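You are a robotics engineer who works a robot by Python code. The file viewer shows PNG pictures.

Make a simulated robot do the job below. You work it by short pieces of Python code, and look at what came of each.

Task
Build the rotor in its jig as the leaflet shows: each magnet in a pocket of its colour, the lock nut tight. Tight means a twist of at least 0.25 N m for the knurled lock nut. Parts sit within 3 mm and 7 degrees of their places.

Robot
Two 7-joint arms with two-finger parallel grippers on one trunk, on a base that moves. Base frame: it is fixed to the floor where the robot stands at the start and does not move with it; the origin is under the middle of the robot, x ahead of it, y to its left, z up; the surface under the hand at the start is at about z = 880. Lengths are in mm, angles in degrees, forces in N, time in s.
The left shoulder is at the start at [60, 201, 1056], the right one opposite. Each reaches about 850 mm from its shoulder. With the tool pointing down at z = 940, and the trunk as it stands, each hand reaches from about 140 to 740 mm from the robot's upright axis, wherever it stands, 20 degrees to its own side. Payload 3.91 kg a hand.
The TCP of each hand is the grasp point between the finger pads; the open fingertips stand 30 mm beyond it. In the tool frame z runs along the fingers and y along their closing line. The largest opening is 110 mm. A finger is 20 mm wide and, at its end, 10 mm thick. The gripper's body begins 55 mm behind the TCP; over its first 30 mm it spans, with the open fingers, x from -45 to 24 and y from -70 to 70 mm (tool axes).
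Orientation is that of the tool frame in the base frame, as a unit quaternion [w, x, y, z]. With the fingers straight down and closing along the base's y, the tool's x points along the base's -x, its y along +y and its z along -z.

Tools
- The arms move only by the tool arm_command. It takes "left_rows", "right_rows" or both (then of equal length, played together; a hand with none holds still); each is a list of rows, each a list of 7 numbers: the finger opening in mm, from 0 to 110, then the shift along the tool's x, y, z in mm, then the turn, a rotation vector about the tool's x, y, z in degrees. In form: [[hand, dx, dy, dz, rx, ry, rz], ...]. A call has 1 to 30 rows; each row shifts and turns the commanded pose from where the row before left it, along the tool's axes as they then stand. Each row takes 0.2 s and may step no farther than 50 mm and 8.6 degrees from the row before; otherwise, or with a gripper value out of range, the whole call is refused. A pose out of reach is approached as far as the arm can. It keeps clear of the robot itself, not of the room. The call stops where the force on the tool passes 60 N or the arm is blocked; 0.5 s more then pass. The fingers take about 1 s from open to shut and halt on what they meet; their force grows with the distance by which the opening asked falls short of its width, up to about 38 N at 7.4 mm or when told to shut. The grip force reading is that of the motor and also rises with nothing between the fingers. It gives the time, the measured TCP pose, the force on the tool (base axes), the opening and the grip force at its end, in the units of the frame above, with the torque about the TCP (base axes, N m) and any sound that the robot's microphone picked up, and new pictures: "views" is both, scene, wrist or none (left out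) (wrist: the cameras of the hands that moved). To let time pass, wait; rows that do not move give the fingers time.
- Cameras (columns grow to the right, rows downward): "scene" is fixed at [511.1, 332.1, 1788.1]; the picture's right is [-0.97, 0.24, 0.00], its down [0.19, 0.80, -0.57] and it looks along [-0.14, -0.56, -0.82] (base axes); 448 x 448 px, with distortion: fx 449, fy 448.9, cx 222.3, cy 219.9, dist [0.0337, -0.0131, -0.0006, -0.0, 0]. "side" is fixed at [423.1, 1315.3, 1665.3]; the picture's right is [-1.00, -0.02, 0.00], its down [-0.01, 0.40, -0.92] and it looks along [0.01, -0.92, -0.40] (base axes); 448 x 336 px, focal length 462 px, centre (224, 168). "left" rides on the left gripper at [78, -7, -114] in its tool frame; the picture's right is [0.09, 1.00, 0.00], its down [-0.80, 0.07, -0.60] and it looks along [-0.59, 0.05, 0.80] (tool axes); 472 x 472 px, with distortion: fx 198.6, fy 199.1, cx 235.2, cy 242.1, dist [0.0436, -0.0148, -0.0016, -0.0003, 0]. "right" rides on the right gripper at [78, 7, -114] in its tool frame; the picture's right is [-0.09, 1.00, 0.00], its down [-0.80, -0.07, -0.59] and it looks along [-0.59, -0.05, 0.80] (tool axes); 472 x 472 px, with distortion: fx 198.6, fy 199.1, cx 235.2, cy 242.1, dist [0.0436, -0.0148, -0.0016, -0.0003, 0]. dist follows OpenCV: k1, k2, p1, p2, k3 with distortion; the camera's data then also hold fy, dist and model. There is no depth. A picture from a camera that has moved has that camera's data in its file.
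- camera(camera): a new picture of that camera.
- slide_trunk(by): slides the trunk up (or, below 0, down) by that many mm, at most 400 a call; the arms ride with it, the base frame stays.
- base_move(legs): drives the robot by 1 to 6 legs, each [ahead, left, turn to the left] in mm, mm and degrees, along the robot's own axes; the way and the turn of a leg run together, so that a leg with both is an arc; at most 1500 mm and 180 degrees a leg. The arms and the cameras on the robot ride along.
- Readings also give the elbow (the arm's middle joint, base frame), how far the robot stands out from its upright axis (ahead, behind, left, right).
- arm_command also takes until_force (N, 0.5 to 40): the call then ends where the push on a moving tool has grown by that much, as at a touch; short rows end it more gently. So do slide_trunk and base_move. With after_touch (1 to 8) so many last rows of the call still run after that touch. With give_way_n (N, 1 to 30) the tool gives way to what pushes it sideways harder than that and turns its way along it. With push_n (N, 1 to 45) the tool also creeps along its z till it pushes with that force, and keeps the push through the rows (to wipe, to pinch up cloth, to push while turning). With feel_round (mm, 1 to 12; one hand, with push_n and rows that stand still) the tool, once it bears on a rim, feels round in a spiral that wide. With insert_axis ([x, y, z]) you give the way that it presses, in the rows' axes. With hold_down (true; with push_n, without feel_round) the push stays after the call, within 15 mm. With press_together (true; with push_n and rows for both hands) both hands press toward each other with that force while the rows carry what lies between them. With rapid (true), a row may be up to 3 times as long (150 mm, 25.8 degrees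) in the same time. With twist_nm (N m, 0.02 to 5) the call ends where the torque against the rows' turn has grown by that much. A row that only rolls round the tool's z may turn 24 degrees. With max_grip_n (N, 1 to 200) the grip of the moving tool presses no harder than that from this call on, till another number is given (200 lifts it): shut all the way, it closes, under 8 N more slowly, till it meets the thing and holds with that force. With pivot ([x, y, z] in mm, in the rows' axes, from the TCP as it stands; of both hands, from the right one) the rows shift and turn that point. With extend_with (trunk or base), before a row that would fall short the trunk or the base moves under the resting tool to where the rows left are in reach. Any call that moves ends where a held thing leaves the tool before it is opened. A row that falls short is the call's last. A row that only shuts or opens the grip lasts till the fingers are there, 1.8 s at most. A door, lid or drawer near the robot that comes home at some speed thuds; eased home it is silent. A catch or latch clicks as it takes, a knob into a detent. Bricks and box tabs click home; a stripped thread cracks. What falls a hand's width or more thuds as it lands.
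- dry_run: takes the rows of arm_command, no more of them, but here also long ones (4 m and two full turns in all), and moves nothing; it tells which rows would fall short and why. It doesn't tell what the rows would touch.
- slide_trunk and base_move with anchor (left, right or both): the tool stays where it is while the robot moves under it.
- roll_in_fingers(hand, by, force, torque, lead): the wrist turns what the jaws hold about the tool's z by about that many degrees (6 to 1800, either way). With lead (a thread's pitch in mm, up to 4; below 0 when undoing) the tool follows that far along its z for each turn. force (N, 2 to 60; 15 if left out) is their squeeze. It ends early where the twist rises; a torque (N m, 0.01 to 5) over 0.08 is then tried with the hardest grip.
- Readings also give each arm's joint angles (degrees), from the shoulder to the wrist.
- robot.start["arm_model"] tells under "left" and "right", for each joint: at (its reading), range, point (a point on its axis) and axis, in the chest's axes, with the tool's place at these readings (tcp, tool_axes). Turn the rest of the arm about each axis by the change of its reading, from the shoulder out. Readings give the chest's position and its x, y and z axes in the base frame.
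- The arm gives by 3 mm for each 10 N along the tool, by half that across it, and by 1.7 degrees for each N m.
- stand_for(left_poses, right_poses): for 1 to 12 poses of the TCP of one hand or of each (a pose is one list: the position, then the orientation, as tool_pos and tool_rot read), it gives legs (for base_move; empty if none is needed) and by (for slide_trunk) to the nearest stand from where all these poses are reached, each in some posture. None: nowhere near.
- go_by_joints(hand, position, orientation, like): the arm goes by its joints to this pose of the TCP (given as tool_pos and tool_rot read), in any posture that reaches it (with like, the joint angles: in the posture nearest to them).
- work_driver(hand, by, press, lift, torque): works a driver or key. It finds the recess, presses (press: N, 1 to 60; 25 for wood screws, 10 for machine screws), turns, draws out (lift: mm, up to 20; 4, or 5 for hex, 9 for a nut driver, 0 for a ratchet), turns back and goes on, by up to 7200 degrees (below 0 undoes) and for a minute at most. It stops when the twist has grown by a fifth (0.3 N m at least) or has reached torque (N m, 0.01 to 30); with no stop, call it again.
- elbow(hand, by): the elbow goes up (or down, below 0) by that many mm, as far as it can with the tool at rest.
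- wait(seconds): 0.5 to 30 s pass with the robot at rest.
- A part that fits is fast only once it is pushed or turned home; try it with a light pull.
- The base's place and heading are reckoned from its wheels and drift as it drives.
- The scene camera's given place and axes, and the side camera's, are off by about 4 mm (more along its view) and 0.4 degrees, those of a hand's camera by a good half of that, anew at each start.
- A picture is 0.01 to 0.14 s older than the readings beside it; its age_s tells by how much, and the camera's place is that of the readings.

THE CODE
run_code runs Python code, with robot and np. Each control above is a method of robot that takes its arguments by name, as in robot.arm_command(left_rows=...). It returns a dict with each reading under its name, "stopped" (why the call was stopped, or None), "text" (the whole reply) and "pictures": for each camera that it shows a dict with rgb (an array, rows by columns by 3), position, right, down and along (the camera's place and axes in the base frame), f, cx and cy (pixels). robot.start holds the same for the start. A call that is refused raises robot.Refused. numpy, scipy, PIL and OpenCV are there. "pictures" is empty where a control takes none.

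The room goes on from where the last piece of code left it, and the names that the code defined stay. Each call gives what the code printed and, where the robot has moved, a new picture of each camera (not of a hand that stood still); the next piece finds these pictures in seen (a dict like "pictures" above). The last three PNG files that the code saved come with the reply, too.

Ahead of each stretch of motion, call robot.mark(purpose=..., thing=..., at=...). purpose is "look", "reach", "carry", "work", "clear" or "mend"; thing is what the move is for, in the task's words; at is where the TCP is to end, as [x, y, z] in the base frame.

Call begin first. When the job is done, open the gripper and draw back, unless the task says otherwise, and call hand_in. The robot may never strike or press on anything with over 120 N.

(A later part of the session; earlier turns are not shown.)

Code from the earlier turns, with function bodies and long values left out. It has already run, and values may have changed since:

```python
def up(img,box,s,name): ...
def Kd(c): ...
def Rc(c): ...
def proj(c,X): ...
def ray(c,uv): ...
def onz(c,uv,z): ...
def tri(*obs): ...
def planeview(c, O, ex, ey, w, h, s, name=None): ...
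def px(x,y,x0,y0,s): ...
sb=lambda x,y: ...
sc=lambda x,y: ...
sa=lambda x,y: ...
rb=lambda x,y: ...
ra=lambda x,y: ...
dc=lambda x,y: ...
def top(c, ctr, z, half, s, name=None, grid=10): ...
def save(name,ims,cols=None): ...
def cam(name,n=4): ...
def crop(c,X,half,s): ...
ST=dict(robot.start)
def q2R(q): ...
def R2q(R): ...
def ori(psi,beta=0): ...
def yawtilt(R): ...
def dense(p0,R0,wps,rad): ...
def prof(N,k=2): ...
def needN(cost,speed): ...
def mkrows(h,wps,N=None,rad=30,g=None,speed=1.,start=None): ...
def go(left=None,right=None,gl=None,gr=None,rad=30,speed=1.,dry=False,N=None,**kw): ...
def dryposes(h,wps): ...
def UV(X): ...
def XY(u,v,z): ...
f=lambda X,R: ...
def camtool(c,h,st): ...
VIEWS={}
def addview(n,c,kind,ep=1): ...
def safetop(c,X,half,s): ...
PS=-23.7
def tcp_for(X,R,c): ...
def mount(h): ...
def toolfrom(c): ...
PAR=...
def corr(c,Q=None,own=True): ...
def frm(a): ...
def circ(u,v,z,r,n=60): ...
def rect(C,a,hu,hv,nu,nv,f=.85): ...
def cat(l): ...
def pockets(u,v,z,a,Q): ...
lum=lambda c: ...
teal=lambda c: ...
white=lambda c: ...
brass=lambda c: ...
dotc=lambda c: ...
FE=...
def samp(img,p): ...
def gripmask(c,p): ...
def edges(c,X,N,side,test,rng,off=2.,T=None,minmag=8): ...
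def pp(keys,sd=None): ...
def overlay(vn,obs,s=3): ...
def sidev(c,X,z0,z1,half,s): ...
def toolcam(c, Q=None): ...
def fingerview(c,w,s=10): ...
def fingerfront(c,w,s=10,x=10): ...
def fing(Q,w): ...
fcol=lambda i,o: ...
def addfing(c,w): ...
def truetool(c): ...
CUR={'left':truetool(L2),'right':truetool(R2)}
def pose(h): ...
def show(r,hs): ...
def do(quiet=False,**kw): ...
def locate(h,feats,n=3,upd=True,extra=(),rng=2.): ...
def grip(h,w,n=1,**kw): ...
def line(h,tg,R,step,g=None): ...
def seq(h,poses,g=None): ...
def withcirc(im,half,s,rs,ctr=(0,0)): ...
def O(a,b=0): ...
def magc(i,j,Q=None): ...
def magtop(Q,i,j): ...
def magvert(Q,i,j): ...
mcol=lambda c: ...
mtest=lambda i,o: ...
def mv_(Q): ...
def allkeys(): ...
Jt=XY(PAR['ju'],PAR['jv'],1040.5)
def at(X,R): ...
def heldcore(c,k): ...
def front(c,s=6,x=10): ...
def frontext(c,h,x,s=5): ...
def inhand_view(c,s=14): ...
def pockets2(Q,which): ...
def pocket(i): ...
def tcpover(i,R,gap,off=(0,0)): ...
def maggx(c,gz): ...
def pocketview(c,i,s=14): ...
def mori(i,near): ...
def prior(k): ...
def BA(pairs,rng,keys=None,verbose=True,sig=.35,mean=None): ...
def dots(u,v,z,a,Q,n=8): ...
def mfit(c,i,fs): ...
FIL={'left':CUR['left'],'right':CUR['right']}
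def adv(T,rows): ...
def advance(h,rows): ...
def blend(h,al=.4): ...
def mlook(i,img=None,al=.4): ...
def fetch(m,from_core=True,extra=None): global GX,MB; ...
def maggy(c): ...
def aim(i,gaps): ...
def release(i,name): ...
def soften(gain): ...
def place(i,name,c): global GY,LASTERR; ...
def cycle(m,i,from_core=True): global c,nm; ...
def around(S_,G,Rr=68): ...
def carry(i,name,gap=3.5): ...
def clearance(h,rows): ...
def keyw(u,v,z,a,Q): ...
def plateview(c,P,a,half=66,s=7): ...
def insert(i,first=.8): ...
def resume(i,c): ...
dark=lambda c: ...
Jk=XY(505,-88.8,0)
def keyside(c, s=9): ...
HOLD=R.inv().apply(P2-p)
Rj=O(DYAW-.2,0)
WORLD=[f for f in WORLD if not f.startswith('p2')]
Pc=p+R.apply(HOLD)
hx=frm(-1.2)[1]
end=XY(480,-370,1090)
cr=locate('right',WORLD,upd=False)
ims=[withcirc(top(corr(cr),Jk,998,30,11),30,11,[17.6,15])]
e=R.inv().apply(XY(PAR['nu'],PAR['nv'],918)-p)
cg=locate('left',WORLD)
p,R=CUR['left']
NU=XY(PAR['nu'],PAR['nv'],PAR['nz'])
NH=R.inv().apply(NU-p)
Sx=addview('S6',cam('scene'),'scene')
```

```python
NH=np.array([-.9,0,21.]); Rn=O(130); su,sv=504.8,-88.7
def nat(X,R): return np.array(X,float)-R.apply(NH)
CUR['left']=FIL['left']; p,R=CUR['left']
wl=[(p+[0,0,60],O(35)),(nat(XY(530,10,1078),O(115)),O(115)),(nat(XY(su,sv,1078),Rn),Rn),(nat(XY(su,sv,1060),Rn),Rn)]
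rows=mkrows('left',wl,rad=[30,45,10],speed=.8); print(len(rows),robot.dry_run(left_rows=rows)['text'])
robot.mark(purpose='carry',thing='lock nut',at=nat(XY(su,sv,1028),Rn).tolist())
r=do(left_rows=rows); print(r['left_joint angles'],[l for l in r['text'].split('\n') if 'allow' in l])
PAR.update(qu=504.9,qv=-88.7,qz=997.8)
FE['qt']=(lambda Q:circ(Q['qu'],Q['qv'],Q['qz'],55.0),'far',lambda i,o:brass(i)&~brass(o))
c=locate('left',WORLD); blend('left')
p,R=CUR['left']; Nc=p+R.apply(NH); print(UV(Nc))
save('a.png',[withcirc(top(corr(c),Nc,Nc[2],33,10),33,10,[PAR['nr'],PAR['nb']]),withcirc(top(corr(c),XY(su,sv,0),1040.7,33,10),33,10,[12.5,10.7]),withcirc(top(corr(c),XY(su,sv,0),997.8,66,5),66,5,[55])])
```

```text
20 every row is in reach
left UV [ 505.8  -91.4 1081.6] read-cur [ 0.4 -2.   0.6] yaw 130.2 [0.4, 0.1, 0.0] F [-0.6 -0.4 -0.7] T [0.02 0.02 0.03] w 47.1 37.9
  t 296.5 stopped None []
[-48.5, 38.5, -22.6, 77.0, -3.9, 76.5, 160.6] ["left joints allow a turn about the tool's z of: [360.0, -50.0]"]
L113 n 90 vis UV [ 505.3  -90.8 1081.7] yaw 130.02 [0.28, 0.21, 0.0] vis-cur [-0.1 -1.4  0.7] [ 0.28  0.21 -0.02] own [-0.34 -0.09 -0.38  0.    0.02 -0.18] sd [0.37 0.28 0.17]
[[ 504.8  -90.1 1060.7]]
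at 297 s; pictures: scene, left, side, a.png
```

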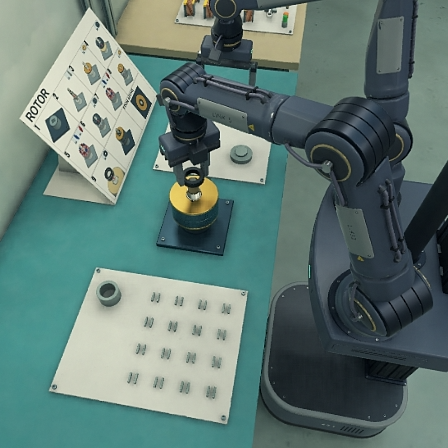

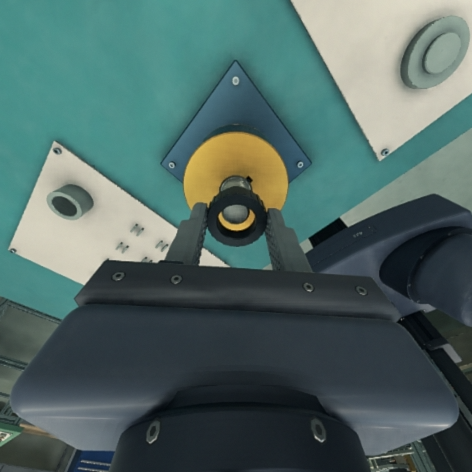

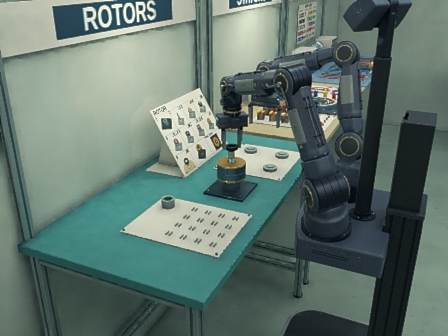

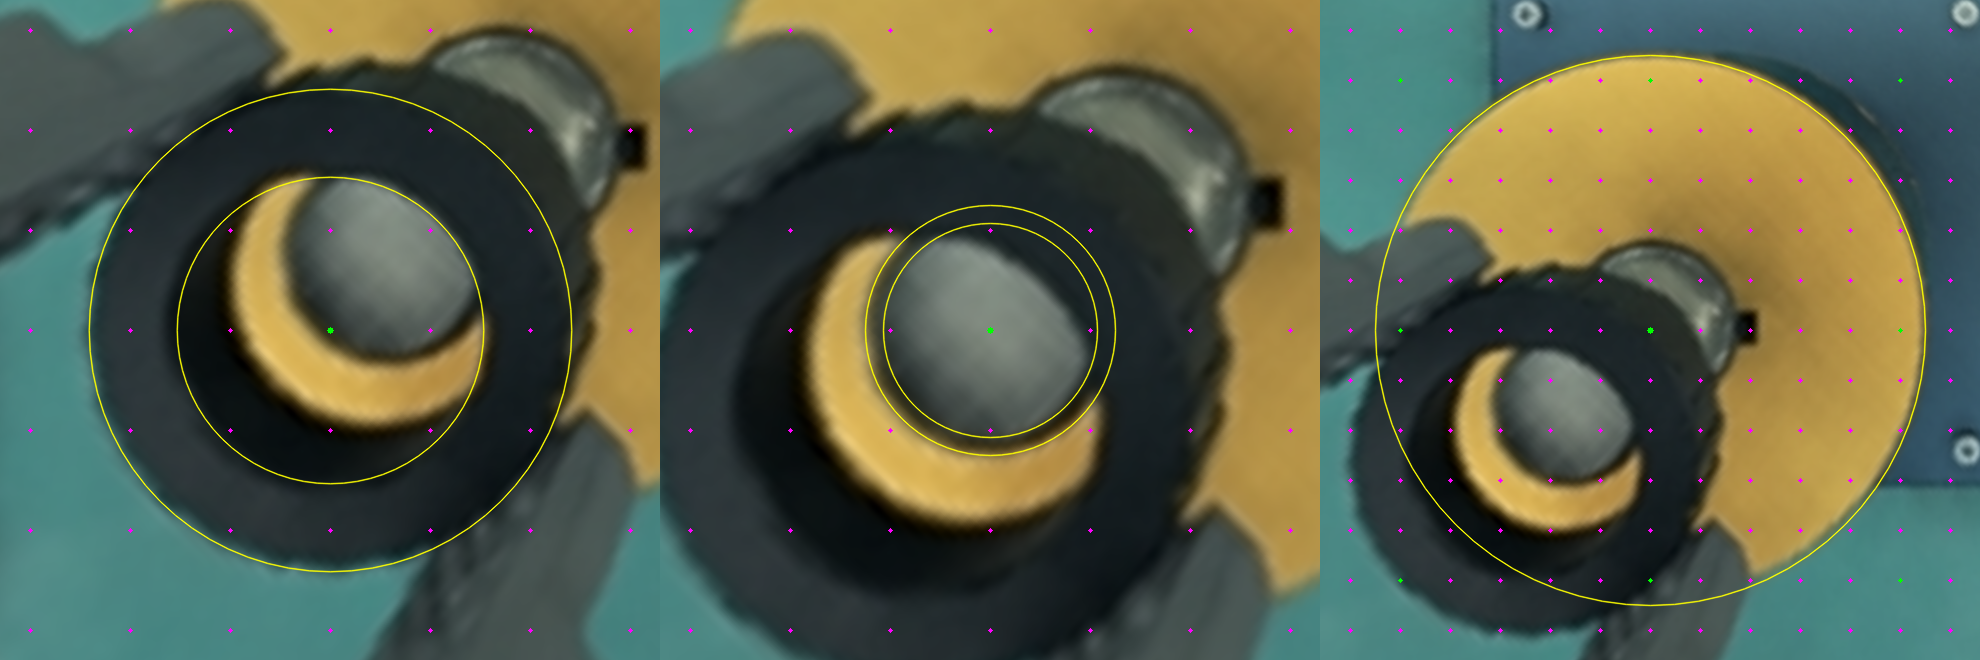

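```python
go(left=[(nat(XY(504.9,-88.9,1056),Rn),Rn),(nat(XY(504.9,-88.9,1033),Rn),Rn)],rad=2,N=5,until_force=4)
c=locate('left',WORLD); blend('left')
def nutviews(c,Nc): return [withcirc(top(corr(c),Nc,Nc[2],33,10),33,10,[PAR['nr'],PAR['nb']]),withcirc(top(corr(c),XY(su,sv,0),1040.7,33,10),33,10,[12.5,10.7]),withcirc(top(corr(c),XY(su,sv,0),997.8,66,5),66,5,[55])]
p,R=CUR['left']; Nc=p+R.apply(NH); print(UV(Nc)); save('a.png',nutviews(c,Nc))
```

```text
left UV [ 505.3  -90.5 1051.5] read-cur [-0.2 -0.9 -2.5] yaw 130.3 [0.4, 0.1, 0.0] F [-0.2 -0.2 -1.1] T [-0.    0.01  0.  ] w 47.1 38.1
  t 298.3 stopped None []
L114 n 74 vis UV [ 505.4  -89.3 1051.5] yaw 130.28 [0.26, 0.13, 0.0] vis-cur [-0.1  0.3 -2.5] [ 0.26  0.13 -0.28] own [ 0.71 -0.23  0.45  0.02 -0.04 -0.13] sd [0.32 0.26 0.15]
[[ 504.9  -88.5 1030.5]]
at 298 s; pictures: scene, left, side, a.png
```

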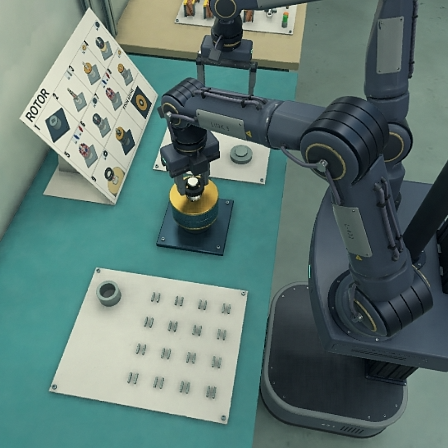

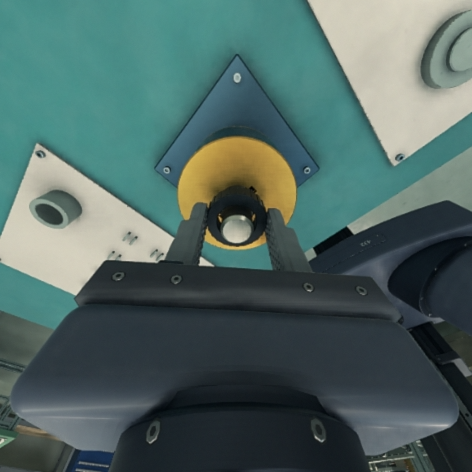

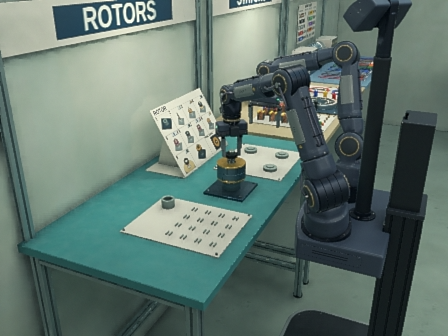

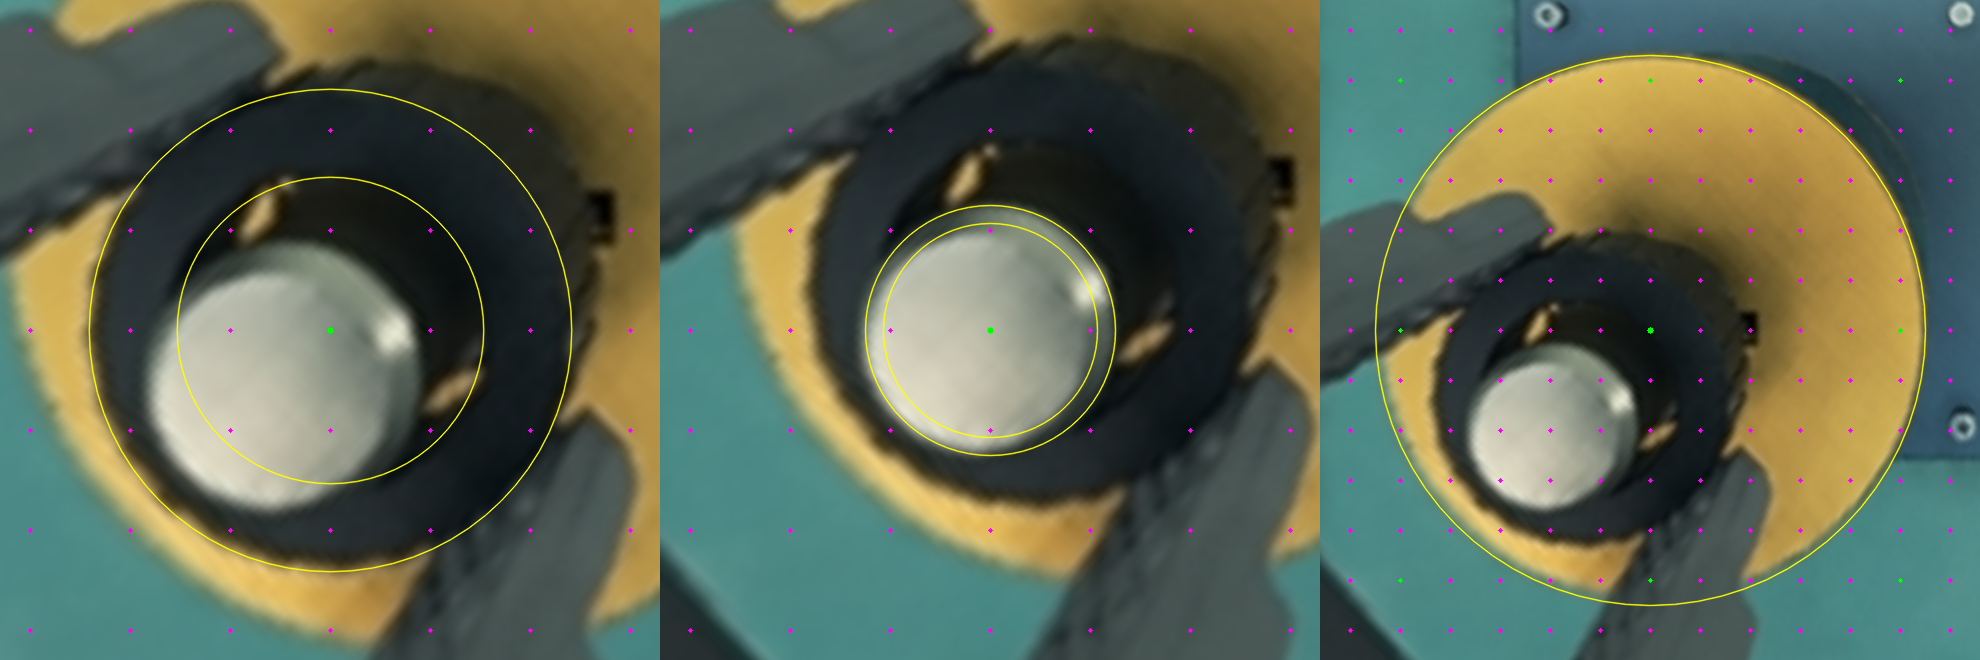

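```python
r=do(left_rows=seq('left',[(nat(XY(504.85,-88.65,z),Rn),Rn) for z in np.arange(1029,1008,-1.5)]),until_force=4)
c=locate('left',WORLD)
p,R=CUR['left']; Nc=p+R.apply(NH); print(UV(Nc)); save('a.png',nutviews(c,Nc))
```

```text
left UV [ 506.9  -89.  1037.3] read-cur [0. 0. 0.] yaw 129.8 [-0.1, -0.2, 0.0] F [ 0.9 -0.  -0.3] T [-0.01 -0.03 -0.01] w 47.1 38.5
  t 301.4 stopped stopped in row 13 (left hand): the force on the tool changed by as much as was asked; the commanded pose now lies on the row's line, as far along as the tool got ["stopped in row 13 (left hand): the force on the tool changed by as much as was asked; the commanded pose now lies on the row's line, as far along as the tool got"]
L115 n 73 vis UV [ 505.4  -89.6 1037.3] yaw 129.76 [-0.15, -0.22, 0.0] vis-cur [-1.5 -0.7 -0. ] [-0.01 -0.04  0.03] own [ 0.2  -0.09  1.15  0.01  0.    0.01] sd [0.25 0.26 0.15]
[[ 504.7  -88.9 1016.3]]
at 301 s; pictures: scene, left, side, a.png
```

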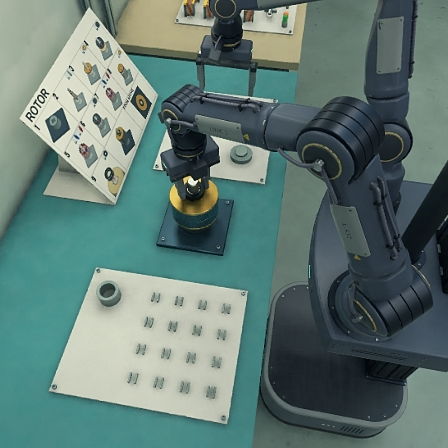

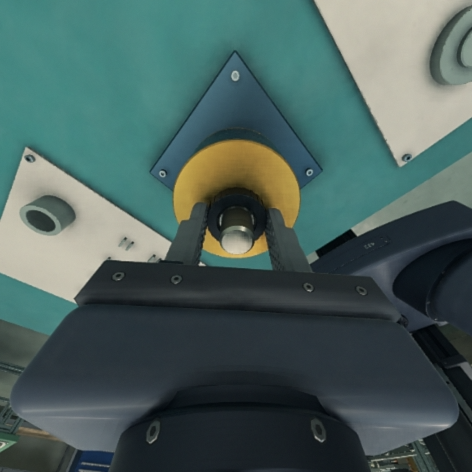

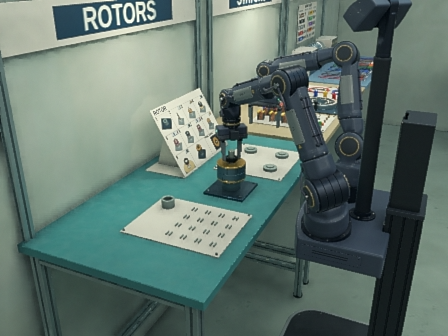

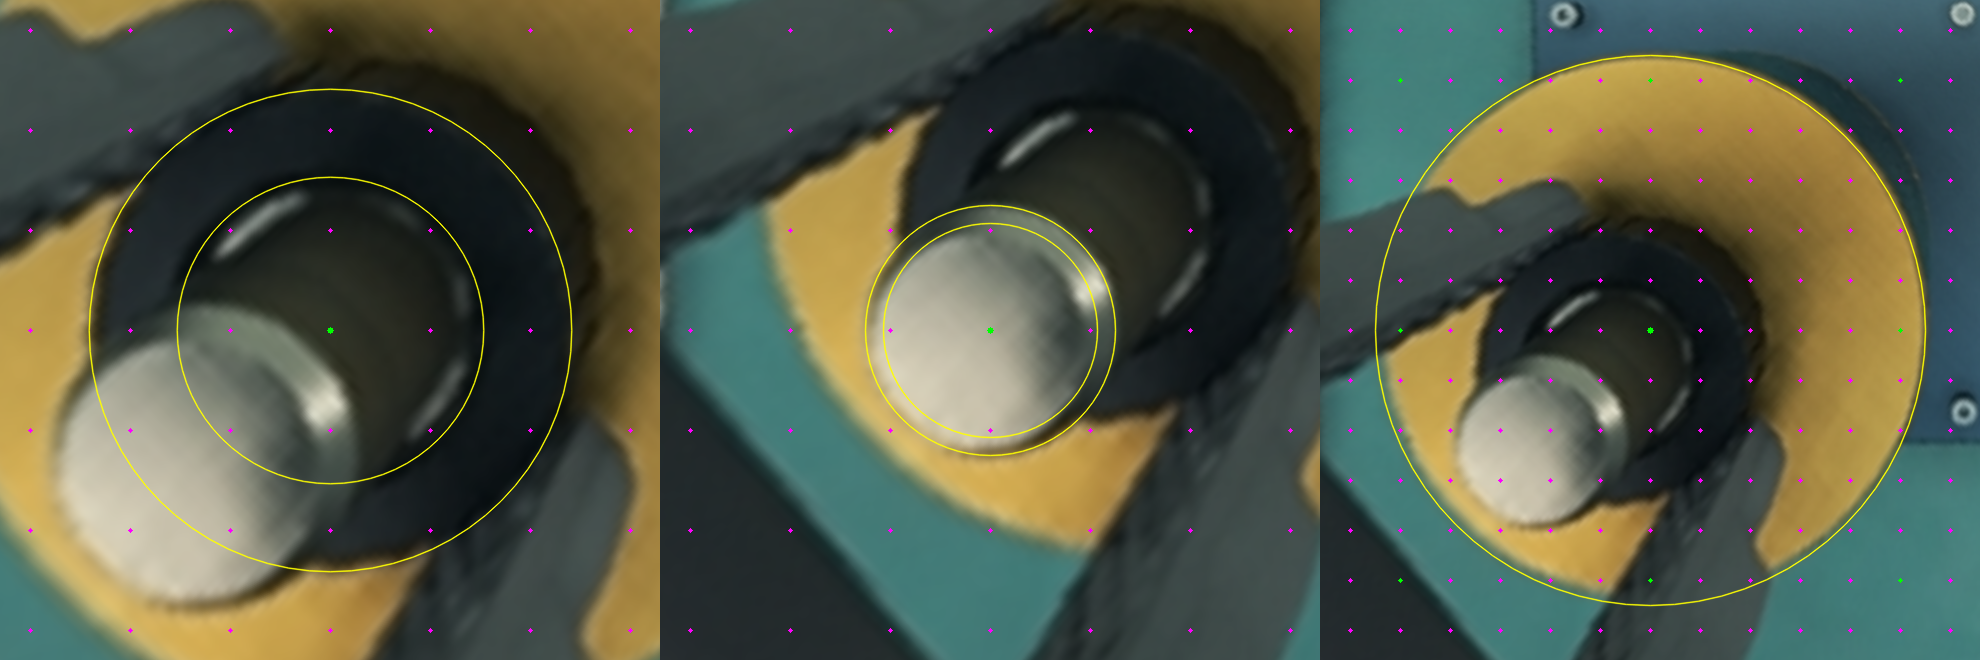

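```python
robot.mark(purpose='work',thing='lock nut',at=XY(505,-88.7,1032).tolist())
rows=[[0,0,0,0,0,0,a] for a in [8,14]+[20]*14+[12,6]]
try: r=do(left_rows=rows,push_n=4,twist_nm=.3,pivot=[-.9,0,0])
except robot.Refused as e: print('refused',e)
else:
    print(r['left_joint angles']); c=locate('left',WORLD+['qt']); p,R=CUR['left']; Nc=p+R.apply(NH); print(UV(Nc)); save('a.png',nutviews(c,Nc))
```

```text
left UV [ 505.6  -87.9 1036.5] read-cur [0. 0. 0.] yaw 169.5 [0.1, -0.1, -0.0] F [ 1.6 -4.6  3.7] T [ 0.02 -0.01  0.06] w 47.1 38.3
  t 305.6 stopped None []
[-6.9, 45.7, 42.7, 82.3, -44.0, 81.5, -132.2]
L116 n 104 vis UV [ 505.9  -89.4 1036.3] yaw 169.47 [0.06, -0.01, -0.0] vis-cur [ 0.4 -1.5 -0.2] [-0.02  0.13  0.04] own [ 1.2  -0.7   0.07  0.08 -0.05  0.04] sd [0.21 0.21 0.13]
[[ 505.1  -89.2 1015.3]]
at 306 s; pictures: scene, left, side, a.png
```

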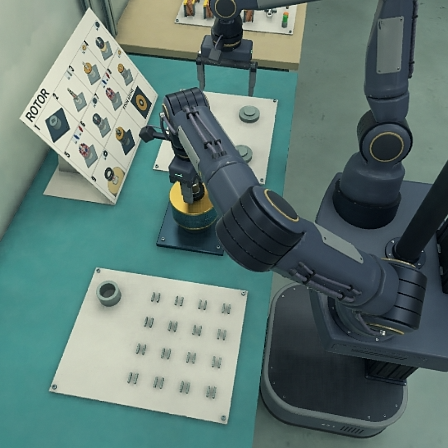

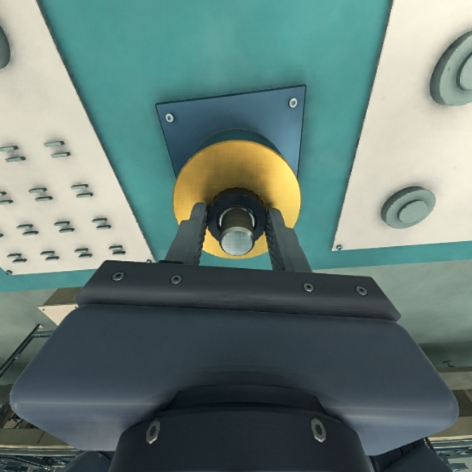

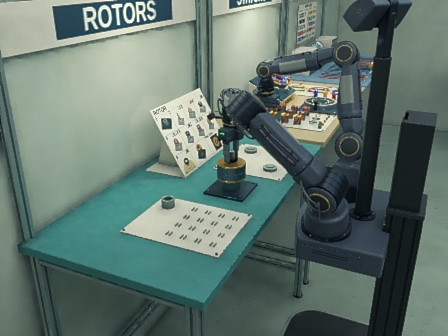

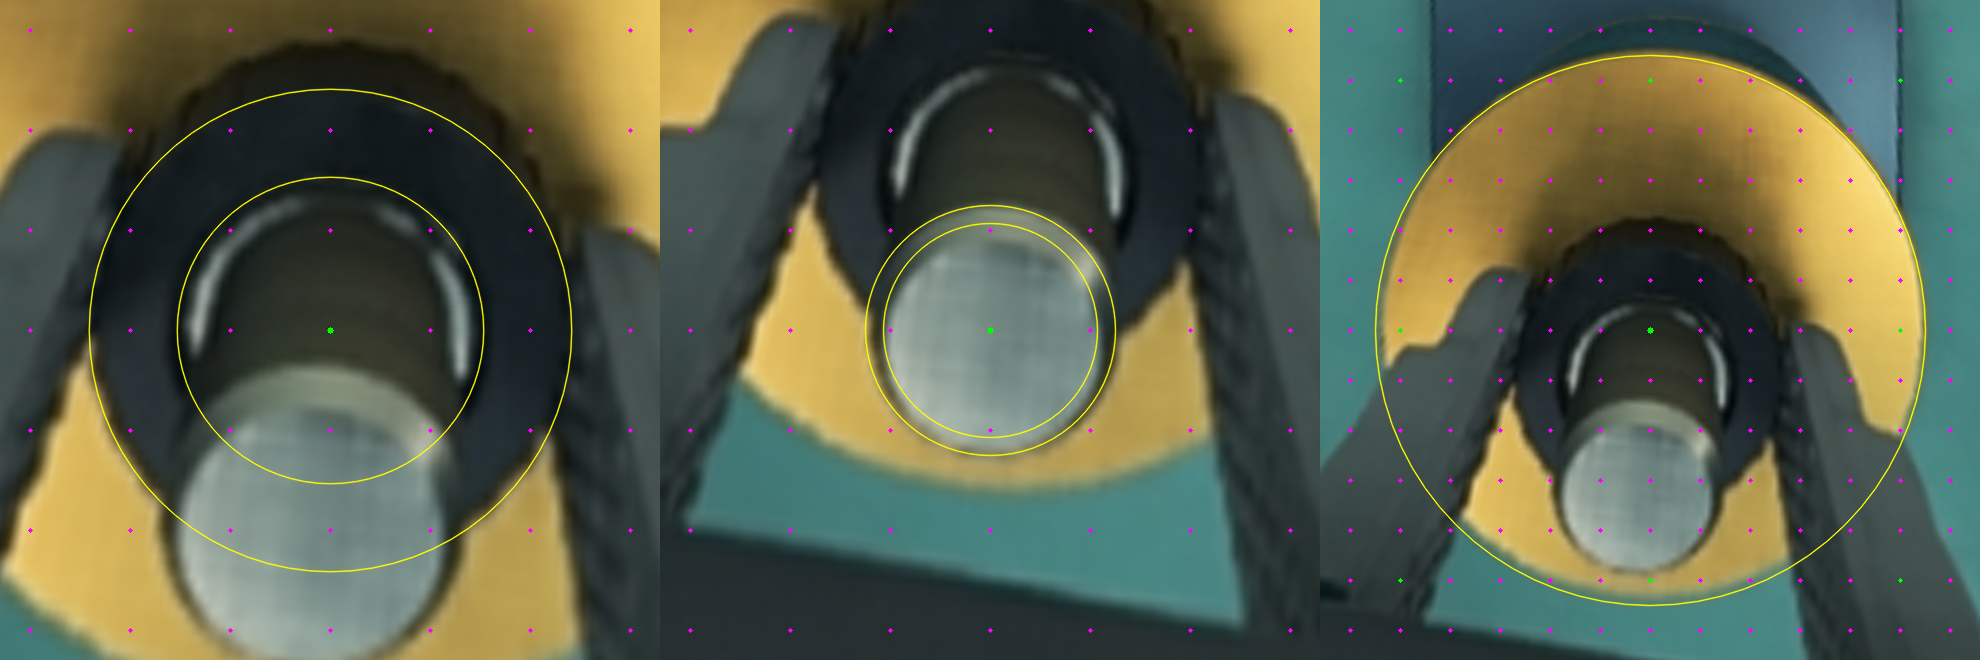

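```python
def nutz(c):
    # nut top height and centre from its outline
    FE['mt']=(lambda Q:circ(Q['mu2'],Q['mv2'],Q['mz2'],PAR['nr']),'far',lambda i,o:(lum(i)<75)&brass(o))
    PAR.setdefault('mz2',1015.3); PAR.update(mu2=PAR['qu'],mv2=PAR['qv'])
    for rg in(3,1.5): obs,sd=BA({c['name']:['mt']},rg,['mz2'],verbose=False)
    return round(PAR['mz2'],2),sum(len(o[2]) for o in obs)
print(nutz(VIEWS['L115']),nutz(VIEWS['L116']))
def back(deg,shift=(0,0,0)):
    robot.mark(purpose='work',thing='lock nut',at=CUR['left'][0].tolist())
    do(left_rows=[[58,0,0,0,0,0,0]],quiet=True)
    n=int(np.ceil((deg-24)/23.5)); rows=[[58,*map(float,shift),0,0,-8]]+[[58,0,0,0,0,0,-(deg-24)/n]]*n+[[58,0,0,0,0,0,-16]]
    r=do(left_rows=rows); c=locate('left',WORLD+['qt']); print('nut z',nutz(c)); return c
p,R=CUR['left']; c=back(320,R.inv().apply(XY(-.7,-.1,0)))
print(ST['left_joint angles'])
p,R=CUR['left']; save('a.png',nutviews(c,XY(504.9,-88.8,PAR['mz2'])))
```

```text
(1016.0, 12) (1015.13, 13)
left UV [ 505.2  -88.2 1034.8] read-cur [-0.1  1.3 -1.5] yaw 129.8 [-0.4, -0.6, 0.0] F [-0.3 -0.   0.5] T [ 0.02 -0.02  0.03] w 58.2 0.1
  t 310.1 stopped None []
L117 n 92 vis UV [ 505.2  -88.2 1034.4] yaw 129.83 [-0.43, -0.42, 0.0] vis-cur [-0.1  1.3 -1.9] [-0.47 -0.37 -0.36] own [ 0.49  0.19  0.14 -0.02  0.02 -0.03] sd [0.22 0.25 0.14]
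nut z (1015.42, 24)
[-49.8, 41.7, -27.2, 82.1, 0.1, 69.5, 157.2]
at 310 s; pictures: scene, left, side, a.png
```

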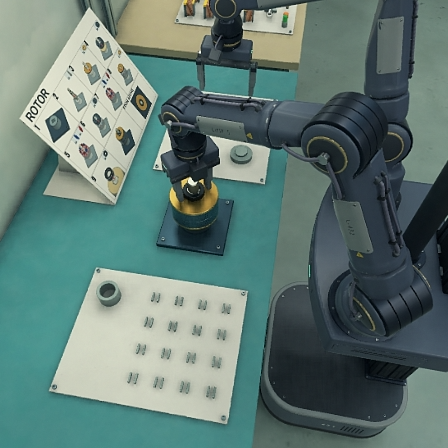

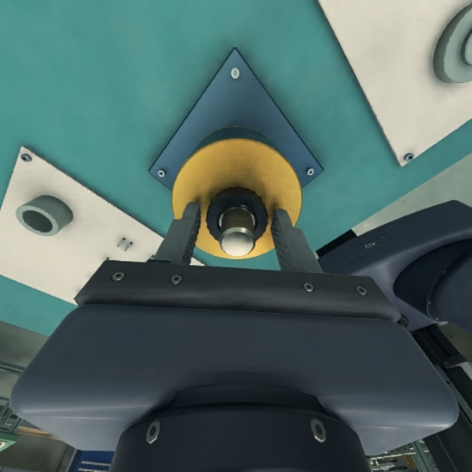

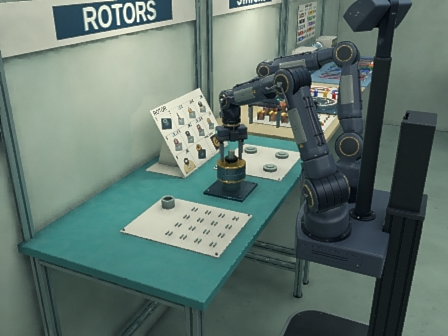

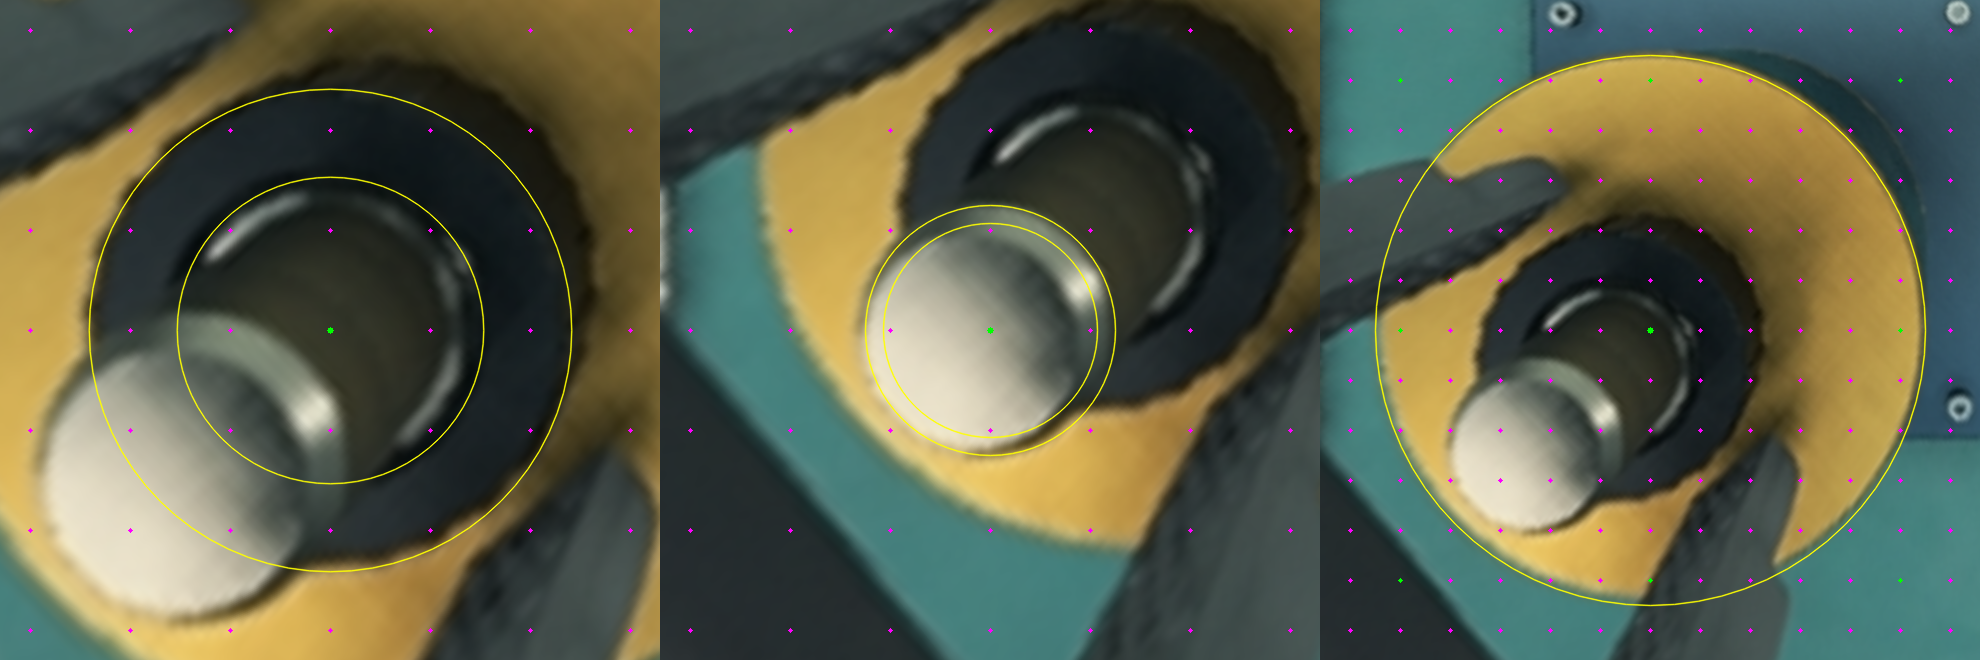

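```python
def stroke(rows,tw=.3):
    p,R=CUR['left']; e=R.inv().apply(XY(504.9,-88.8,PAR['mz2']+20)-p); e=np.where(np.abs(e)>.4,.8*e,0)
    do(left_rows=[[52,*map(float,e),0,0,0]],quiet=True); r=grip('left',0)
    r=do(left_rows=[[0,0,0,0,0,0,a] for a in rows],push_n=3,twist_nm=tw)
    c=locate('left',WORLD+['qt']); print('nut z',nutz(c),r['left_joint angles']); return r,c
r,c=stroke([8,14]+[20]*14+[12,6])
```

```text
left UV [ 504.4  -88.7 1035.6] read-cur [-0.4 -0.3  0.4] yaw 130.0 [-0.3, -0.2, 0.0] F [0.3 0.6 1.9] T [ 0.01 -0.05  0.01] w 46.8 38.0
  t 311.7 stopped None []
left UV [ 504.   -87.9 1034. ] read-cur [0. 0. 0.] yaw 169.6 [-0.3, -0.2, 0.0] F [ 0.9 -2.3  2.9] T [0.02 0.02 0.03] w 46.8 37.9
  t 315.7 stopped None []
L118 n 106 vis UV [ 504.9  -88.9 1034.3] yaw 169.66 [-0.14, -0.11, 0.0] vis-cur [ 0.8 -1.   0.3] [ 0.15  0.05 -0.03] own [ 0.62 -0.66  0.66  0.05 -0.03 -0.01] sd [0.2  0.23 0.13]
nut z (1013.5, 12) [-8.1, 44.7, 40.0, 82.7, -42.1, 80.1, -133.0]
at 316 s; pictures: scene, left, side
```

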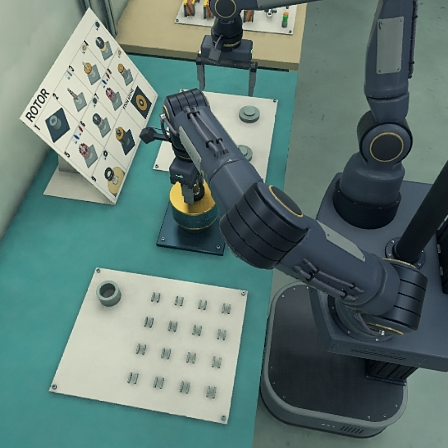

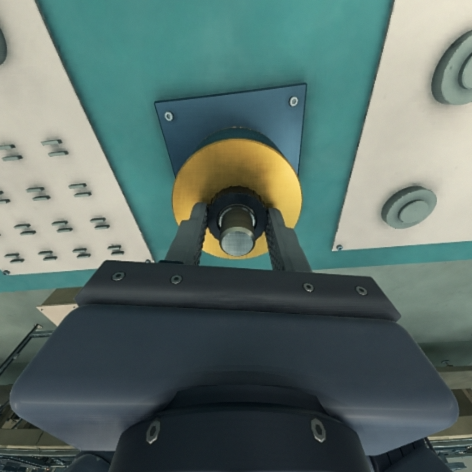

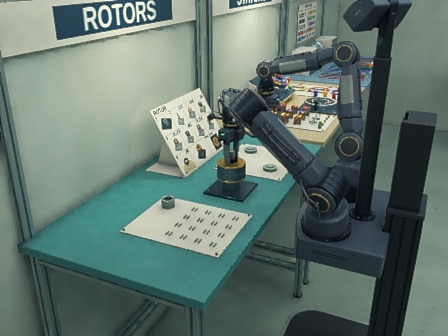

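```python
c=back(320,(0,0,-1.2))
r,c=stroke([8,14]+[20]*14+[12,6],.22)
```

```text
left UV [ 504.1  -86.4 1034.2] read-cur [-0.7  2.5 -1.3] yaw 130.2 [-0.5, -0.2, 0.0] F [-0.2  0.2  0.2] T [ 0.01 -0.02 -0.02] w 58.0 0.1
  t 320.3 stopped None []
L119 n 97 vis UV [ 504.3  -88.5 1034.4] yaw 130.13 [-0.3, -0.27, 0.0] vis-cur [-0.6  0.3 -1.1] [-0.13 -0.28 -0.48] own [ 0.13 -0.67  0.53  0.03 -0.07 -0.04] sd [0.24 0.22 0.14]
nut z (1013.19, 23)
left UV [ 504.5  -90.4 1033.9] read-cur [-0.1 -1.6  0.5] yaw 129.7 [-0.4, -0.1, 0.0] F [ 1.8 -1.4  2.6] T [-0.02 -0.02  0.01] w 47.0 37.7
  t 322.5 stopped None []
left UV [ 504.9  -89.2 1033. ] read-cur [0. 0. 0.] yaw 169.6 [-0.2, 0.1, -0.0] F [-0.3 -0.7  2.2] T [-0.02 -0.03  0.06] w 47.0 38.0
  t 326.6 stopped None []
L120 n 105 vis UV [ 506.   -89.4 1032.7] yaw 169.69 [-0.11, -0.14, 0.0] vis-cur [ 1.1 -0.3 -0.3] [ 0.11 -0.21 -0.07] own [ 0.4  -0.36  0.58  0.07 -0.04  0.03] sd [0.2  0.18 0.13]
nut z (1011.49, 13) [-9.0, 44.5, 38.4, 82.5, -41.3, 79.4, -133.7]
at 327 s; pictures: scene, side
```

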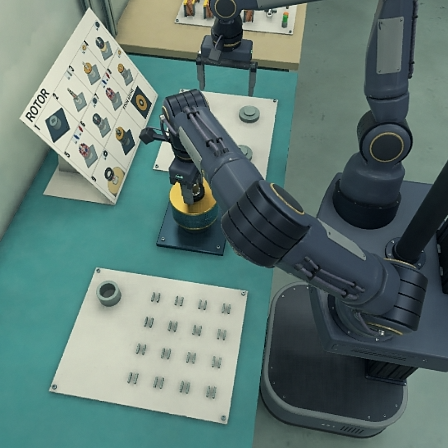

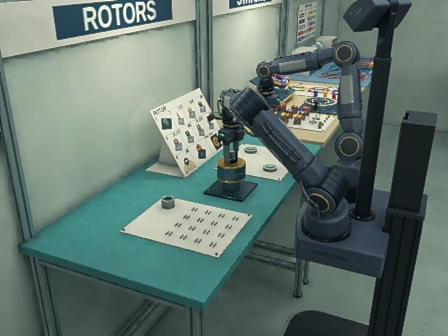

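```python
c=back(320,(0,0,-1.2))
r,c=stroke([6]+[10.8]*29,.2)
```

```text
left UV [ 504.8  -88.7 1033.3] read-cur [-1.2  0.8 -0.6] yaw 130.1 [-0.2, -0.0, 0.0] F [ 0.1 -0.6  0.1] T [-0.    0.01  0.01] w 58.1 0.0
  t 331.0 stopped None []
L121 n 99 vis UV [ 503.4  -89.7 1033.5] yaw 130.01 [0.06, -0.02, -0.0] vis-cur [-2.6 -0.3 -0.4] [ 0.24  0.02 -0.32] own [-0.41 -0.06  0.05  0.06 -0.07 -0.07] sd [0.23 0.22 0.13]
nut z (1011.22, 13)
left UV [ 505.6  -89.3 1030.9] read-cur [ 1.2 -0.5 -0.8] yaw 130.0 [-0.1, -0.3, 0.0] F [-2.  -2.3  1. ] T [-0.1  -0.07  0.02] w 47.0 38.0
  t 332.7 stopped None []
left UV [ 506.   -88.9 1028.6] read-cur [0. 0. 0.] yaw 170.9 [-0.0, -0.1, 0.0] F [-2.2 -2.4  0.8] T [ 0.02 -0.05  0.04] w 47.0 37.8
  t 339.2 stopped None []
L122 n 96 vis UV [ 505.6  -89.3 1029.7] yaw 170.8 [0.09, -0.1, -0.0] vis-cur [-0.4 -0.4  1.1] [0.13 0.01 0.12] own [ 1.06 -1.16  0.29  0.03 -0.03 -0.03] sd [0.21 0.18 0.13]
nut z (1010.56, 12) [-9.6, 44.3, 37.1, 82.9, -40.8, 78.7, -132.8]
at 339 s; pictures: scene, left, side
```

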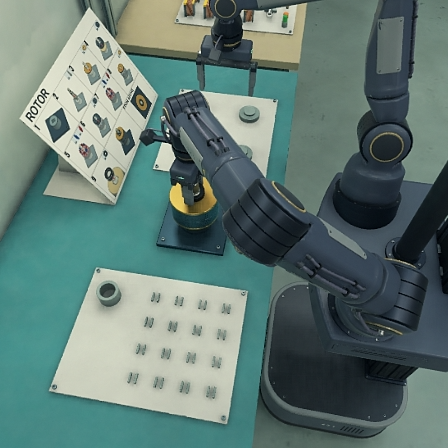

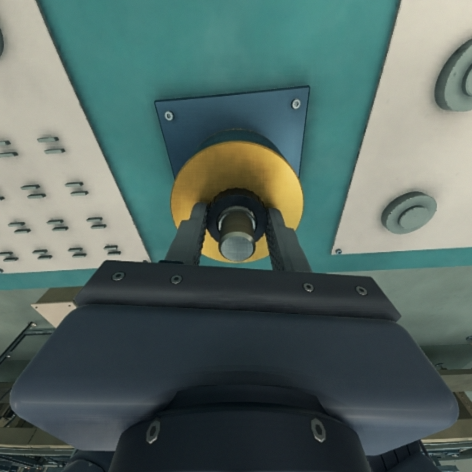

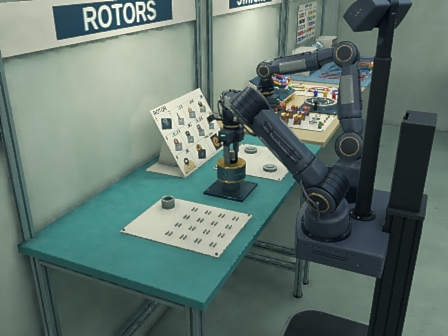

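```python
def stroke(rows,tw=.3,zt=1031.7):
    p,R=CUR['left']; e=R.inv().apply(XY(504.9,-88.8,zt)-p); e=np.where(np.abs(e)>.5,.65*e,0)
    do(left_rows=[[52,*map(float,e),0,0,0]],quiet=True); r=grip('left',0)
    r=do(left_rows=[[0,0,0,0,0,0,a] for a in rows],push_n=2.5,twist_nm=tw)
    c=locate('left',WORLD+['qt']); print('nut z',nutz(c),r['left_joint angles']); return r,c
c=back(320,(0,0,-2.8)); ims=nutviews(c,XY(504.9,-88.8,PAR['mz2']))
r,c=stroke([6]+[10.8]*29,.2); save('a.png',ims)
```

```text
left UV [ 506.2  -87.9 1031.9] read-cur [ 0.7  1.4 -0.6] yaw 130.9 [-0.4, -0.1, 0.0] F [0.2 0.3 0.6] T [0.   0.   0.01] w 58.2 0.0
  t 343.4 stopped None []
L123 n 98 vis UV [ 506.3  -88.  1031.8] yaw 130.72 [-0.38, -0.09, 0.0] vis-cur [ 0.7  1.3 -0.7] [-0.39  0.05  0.08] own [-0.59 -0.2   0.86  0.03 -0.   -0.01] sd [0.23 0.24 0.14]
nut z (1010.96, 24)
left UV [ 503.3  -88.1 1030.7] read-cur [-2.2  0.6 -1.1] yaw 130.8 [-0.3, -0.0, 0.0] F [0.6 0.6 0.4] T [-0.01 -0.08 -0.02] w 47.4 37.6
  t 345.2 stopped None []
left UV [ 504.9  -88.9 1031.6] read-cur [0. 0. 0.] yaw -38.0 [0.0, 0.3, 0.0] F [-0.5  1.4  0. ] T [ 0.05  0.01 -0.3 ] w 47.4 37.4
  t 349.2 stopped stopped in row 18 (left hand): the torque grew by the amount asked; the commanded pose is now the measured one ['stopped in row 18 (left hand): the torque grew by the amount asked; the commanded pose is now the measured one']
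L124 n 94 vis UV [ 504.5  -88.4 1031. ] yaw -38.14 [0.04, 0.27, 0.0] vis-cur [-0.4  0.4 -0.6] [0.02 0.01 0.09] own [ 0.64  0.6   0.61  0.09 -0.01  0.01] sd [0.22 0.24 0.14]
nut z (1011.14, 12) [-29.7, 39.1, 4.6, 82.7, -20.7, 71.0, 4.5]
at 349 s; pictures: scene, left, side, a.png
```

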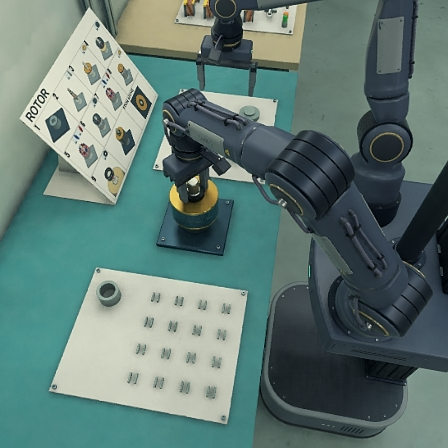

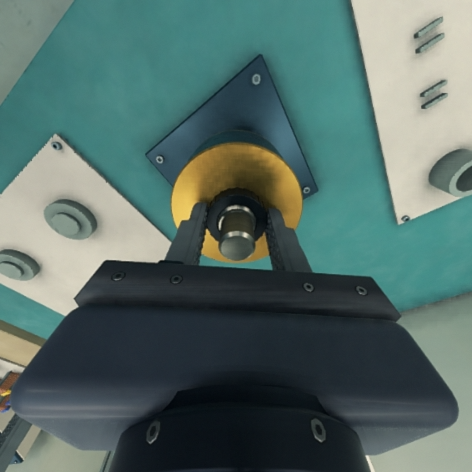

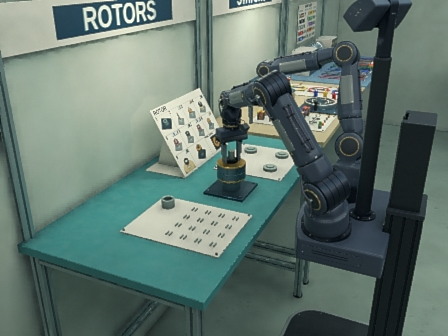

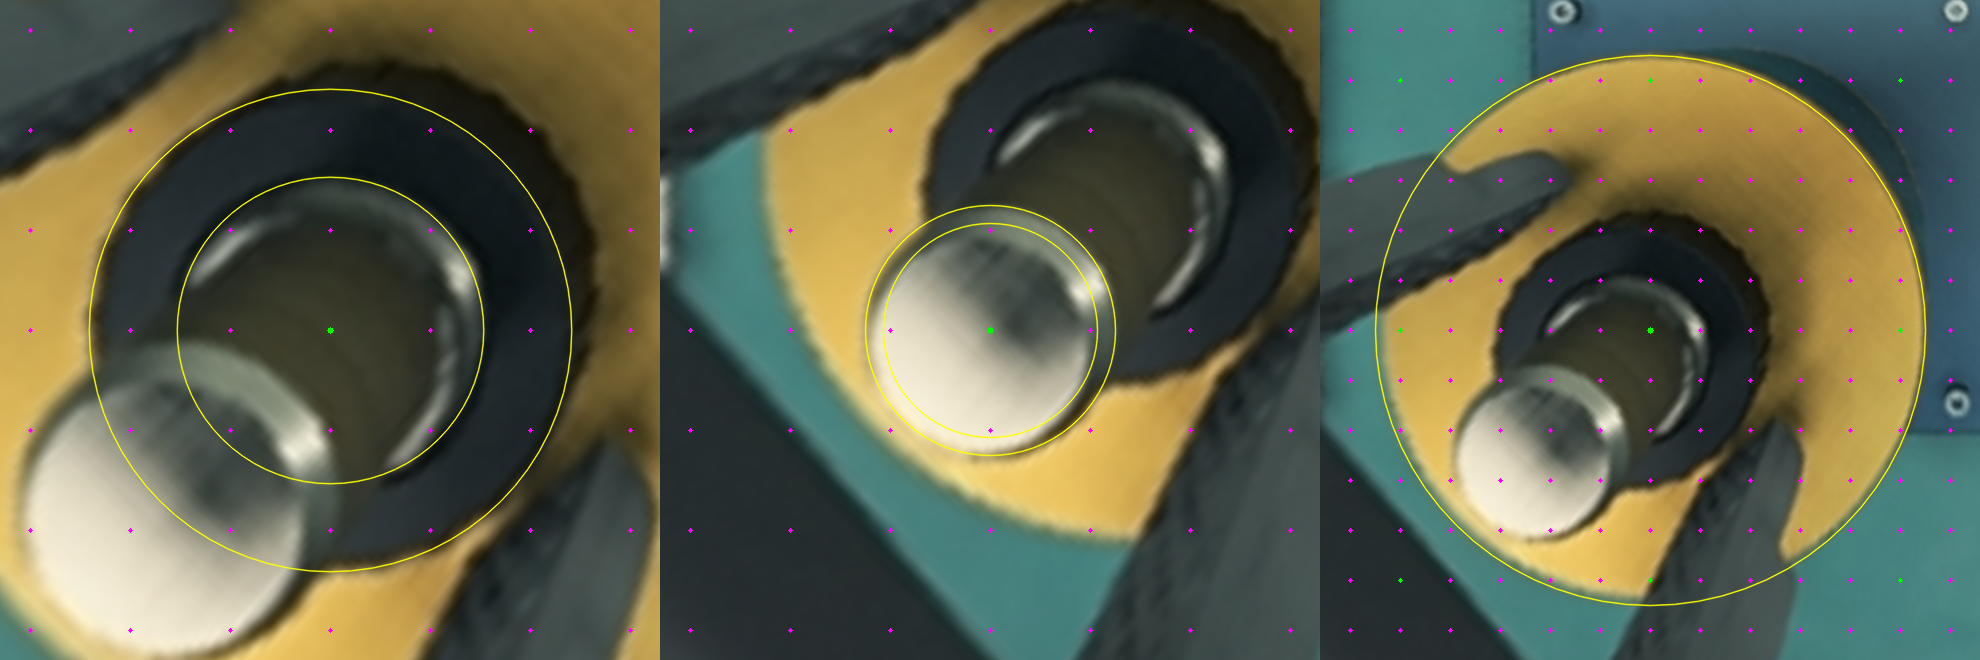

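```python
for k in range(10):
    r=do(left_rows=[[0,0,0,0,0,0,1.5],[0,0,0,0,0,0,0],[0,0,0,0,0,0,0]],quiet=True)
    T=r['left_wrist_torque'][2]; print(k,round(yawtilt(q2R(r['left_tool_rot']))[0]-PS,2),r['left_wrist_torque'],r['left_wrist_force'],[l for l in r['text'].split('\n') if 'sound' in l or 'heard' in l])
    if T>.45: break
```

```text
0 -38.4 [-0.05, 0.29, 0.33] [-2.2, 1.7, -0.1] []
1 -39.8 [0.02, 0.25, 0.34] [-2.0, 3.6, 0.9] []
2 -41.14 [-0.01, 0.06, 0.4] [-3.0, 1.7, -0.2] []
3 -42.47 [0.04, 0.14, 0.41] [-2.3, 1.6, 0.5] []
4 -44.12 [0.11, -0.05, 0.38] [-3.4, -0.6, -0.5] []
5 -45.62 [0.02, -0.03, 0.44] [-3.5, 0.7, 1.6] []
6 -47.18 [-0.04, -0.02, 0.49] [-1.4, -0.8, 0.5] []
at 354 s; pictures: scene, left, side
```

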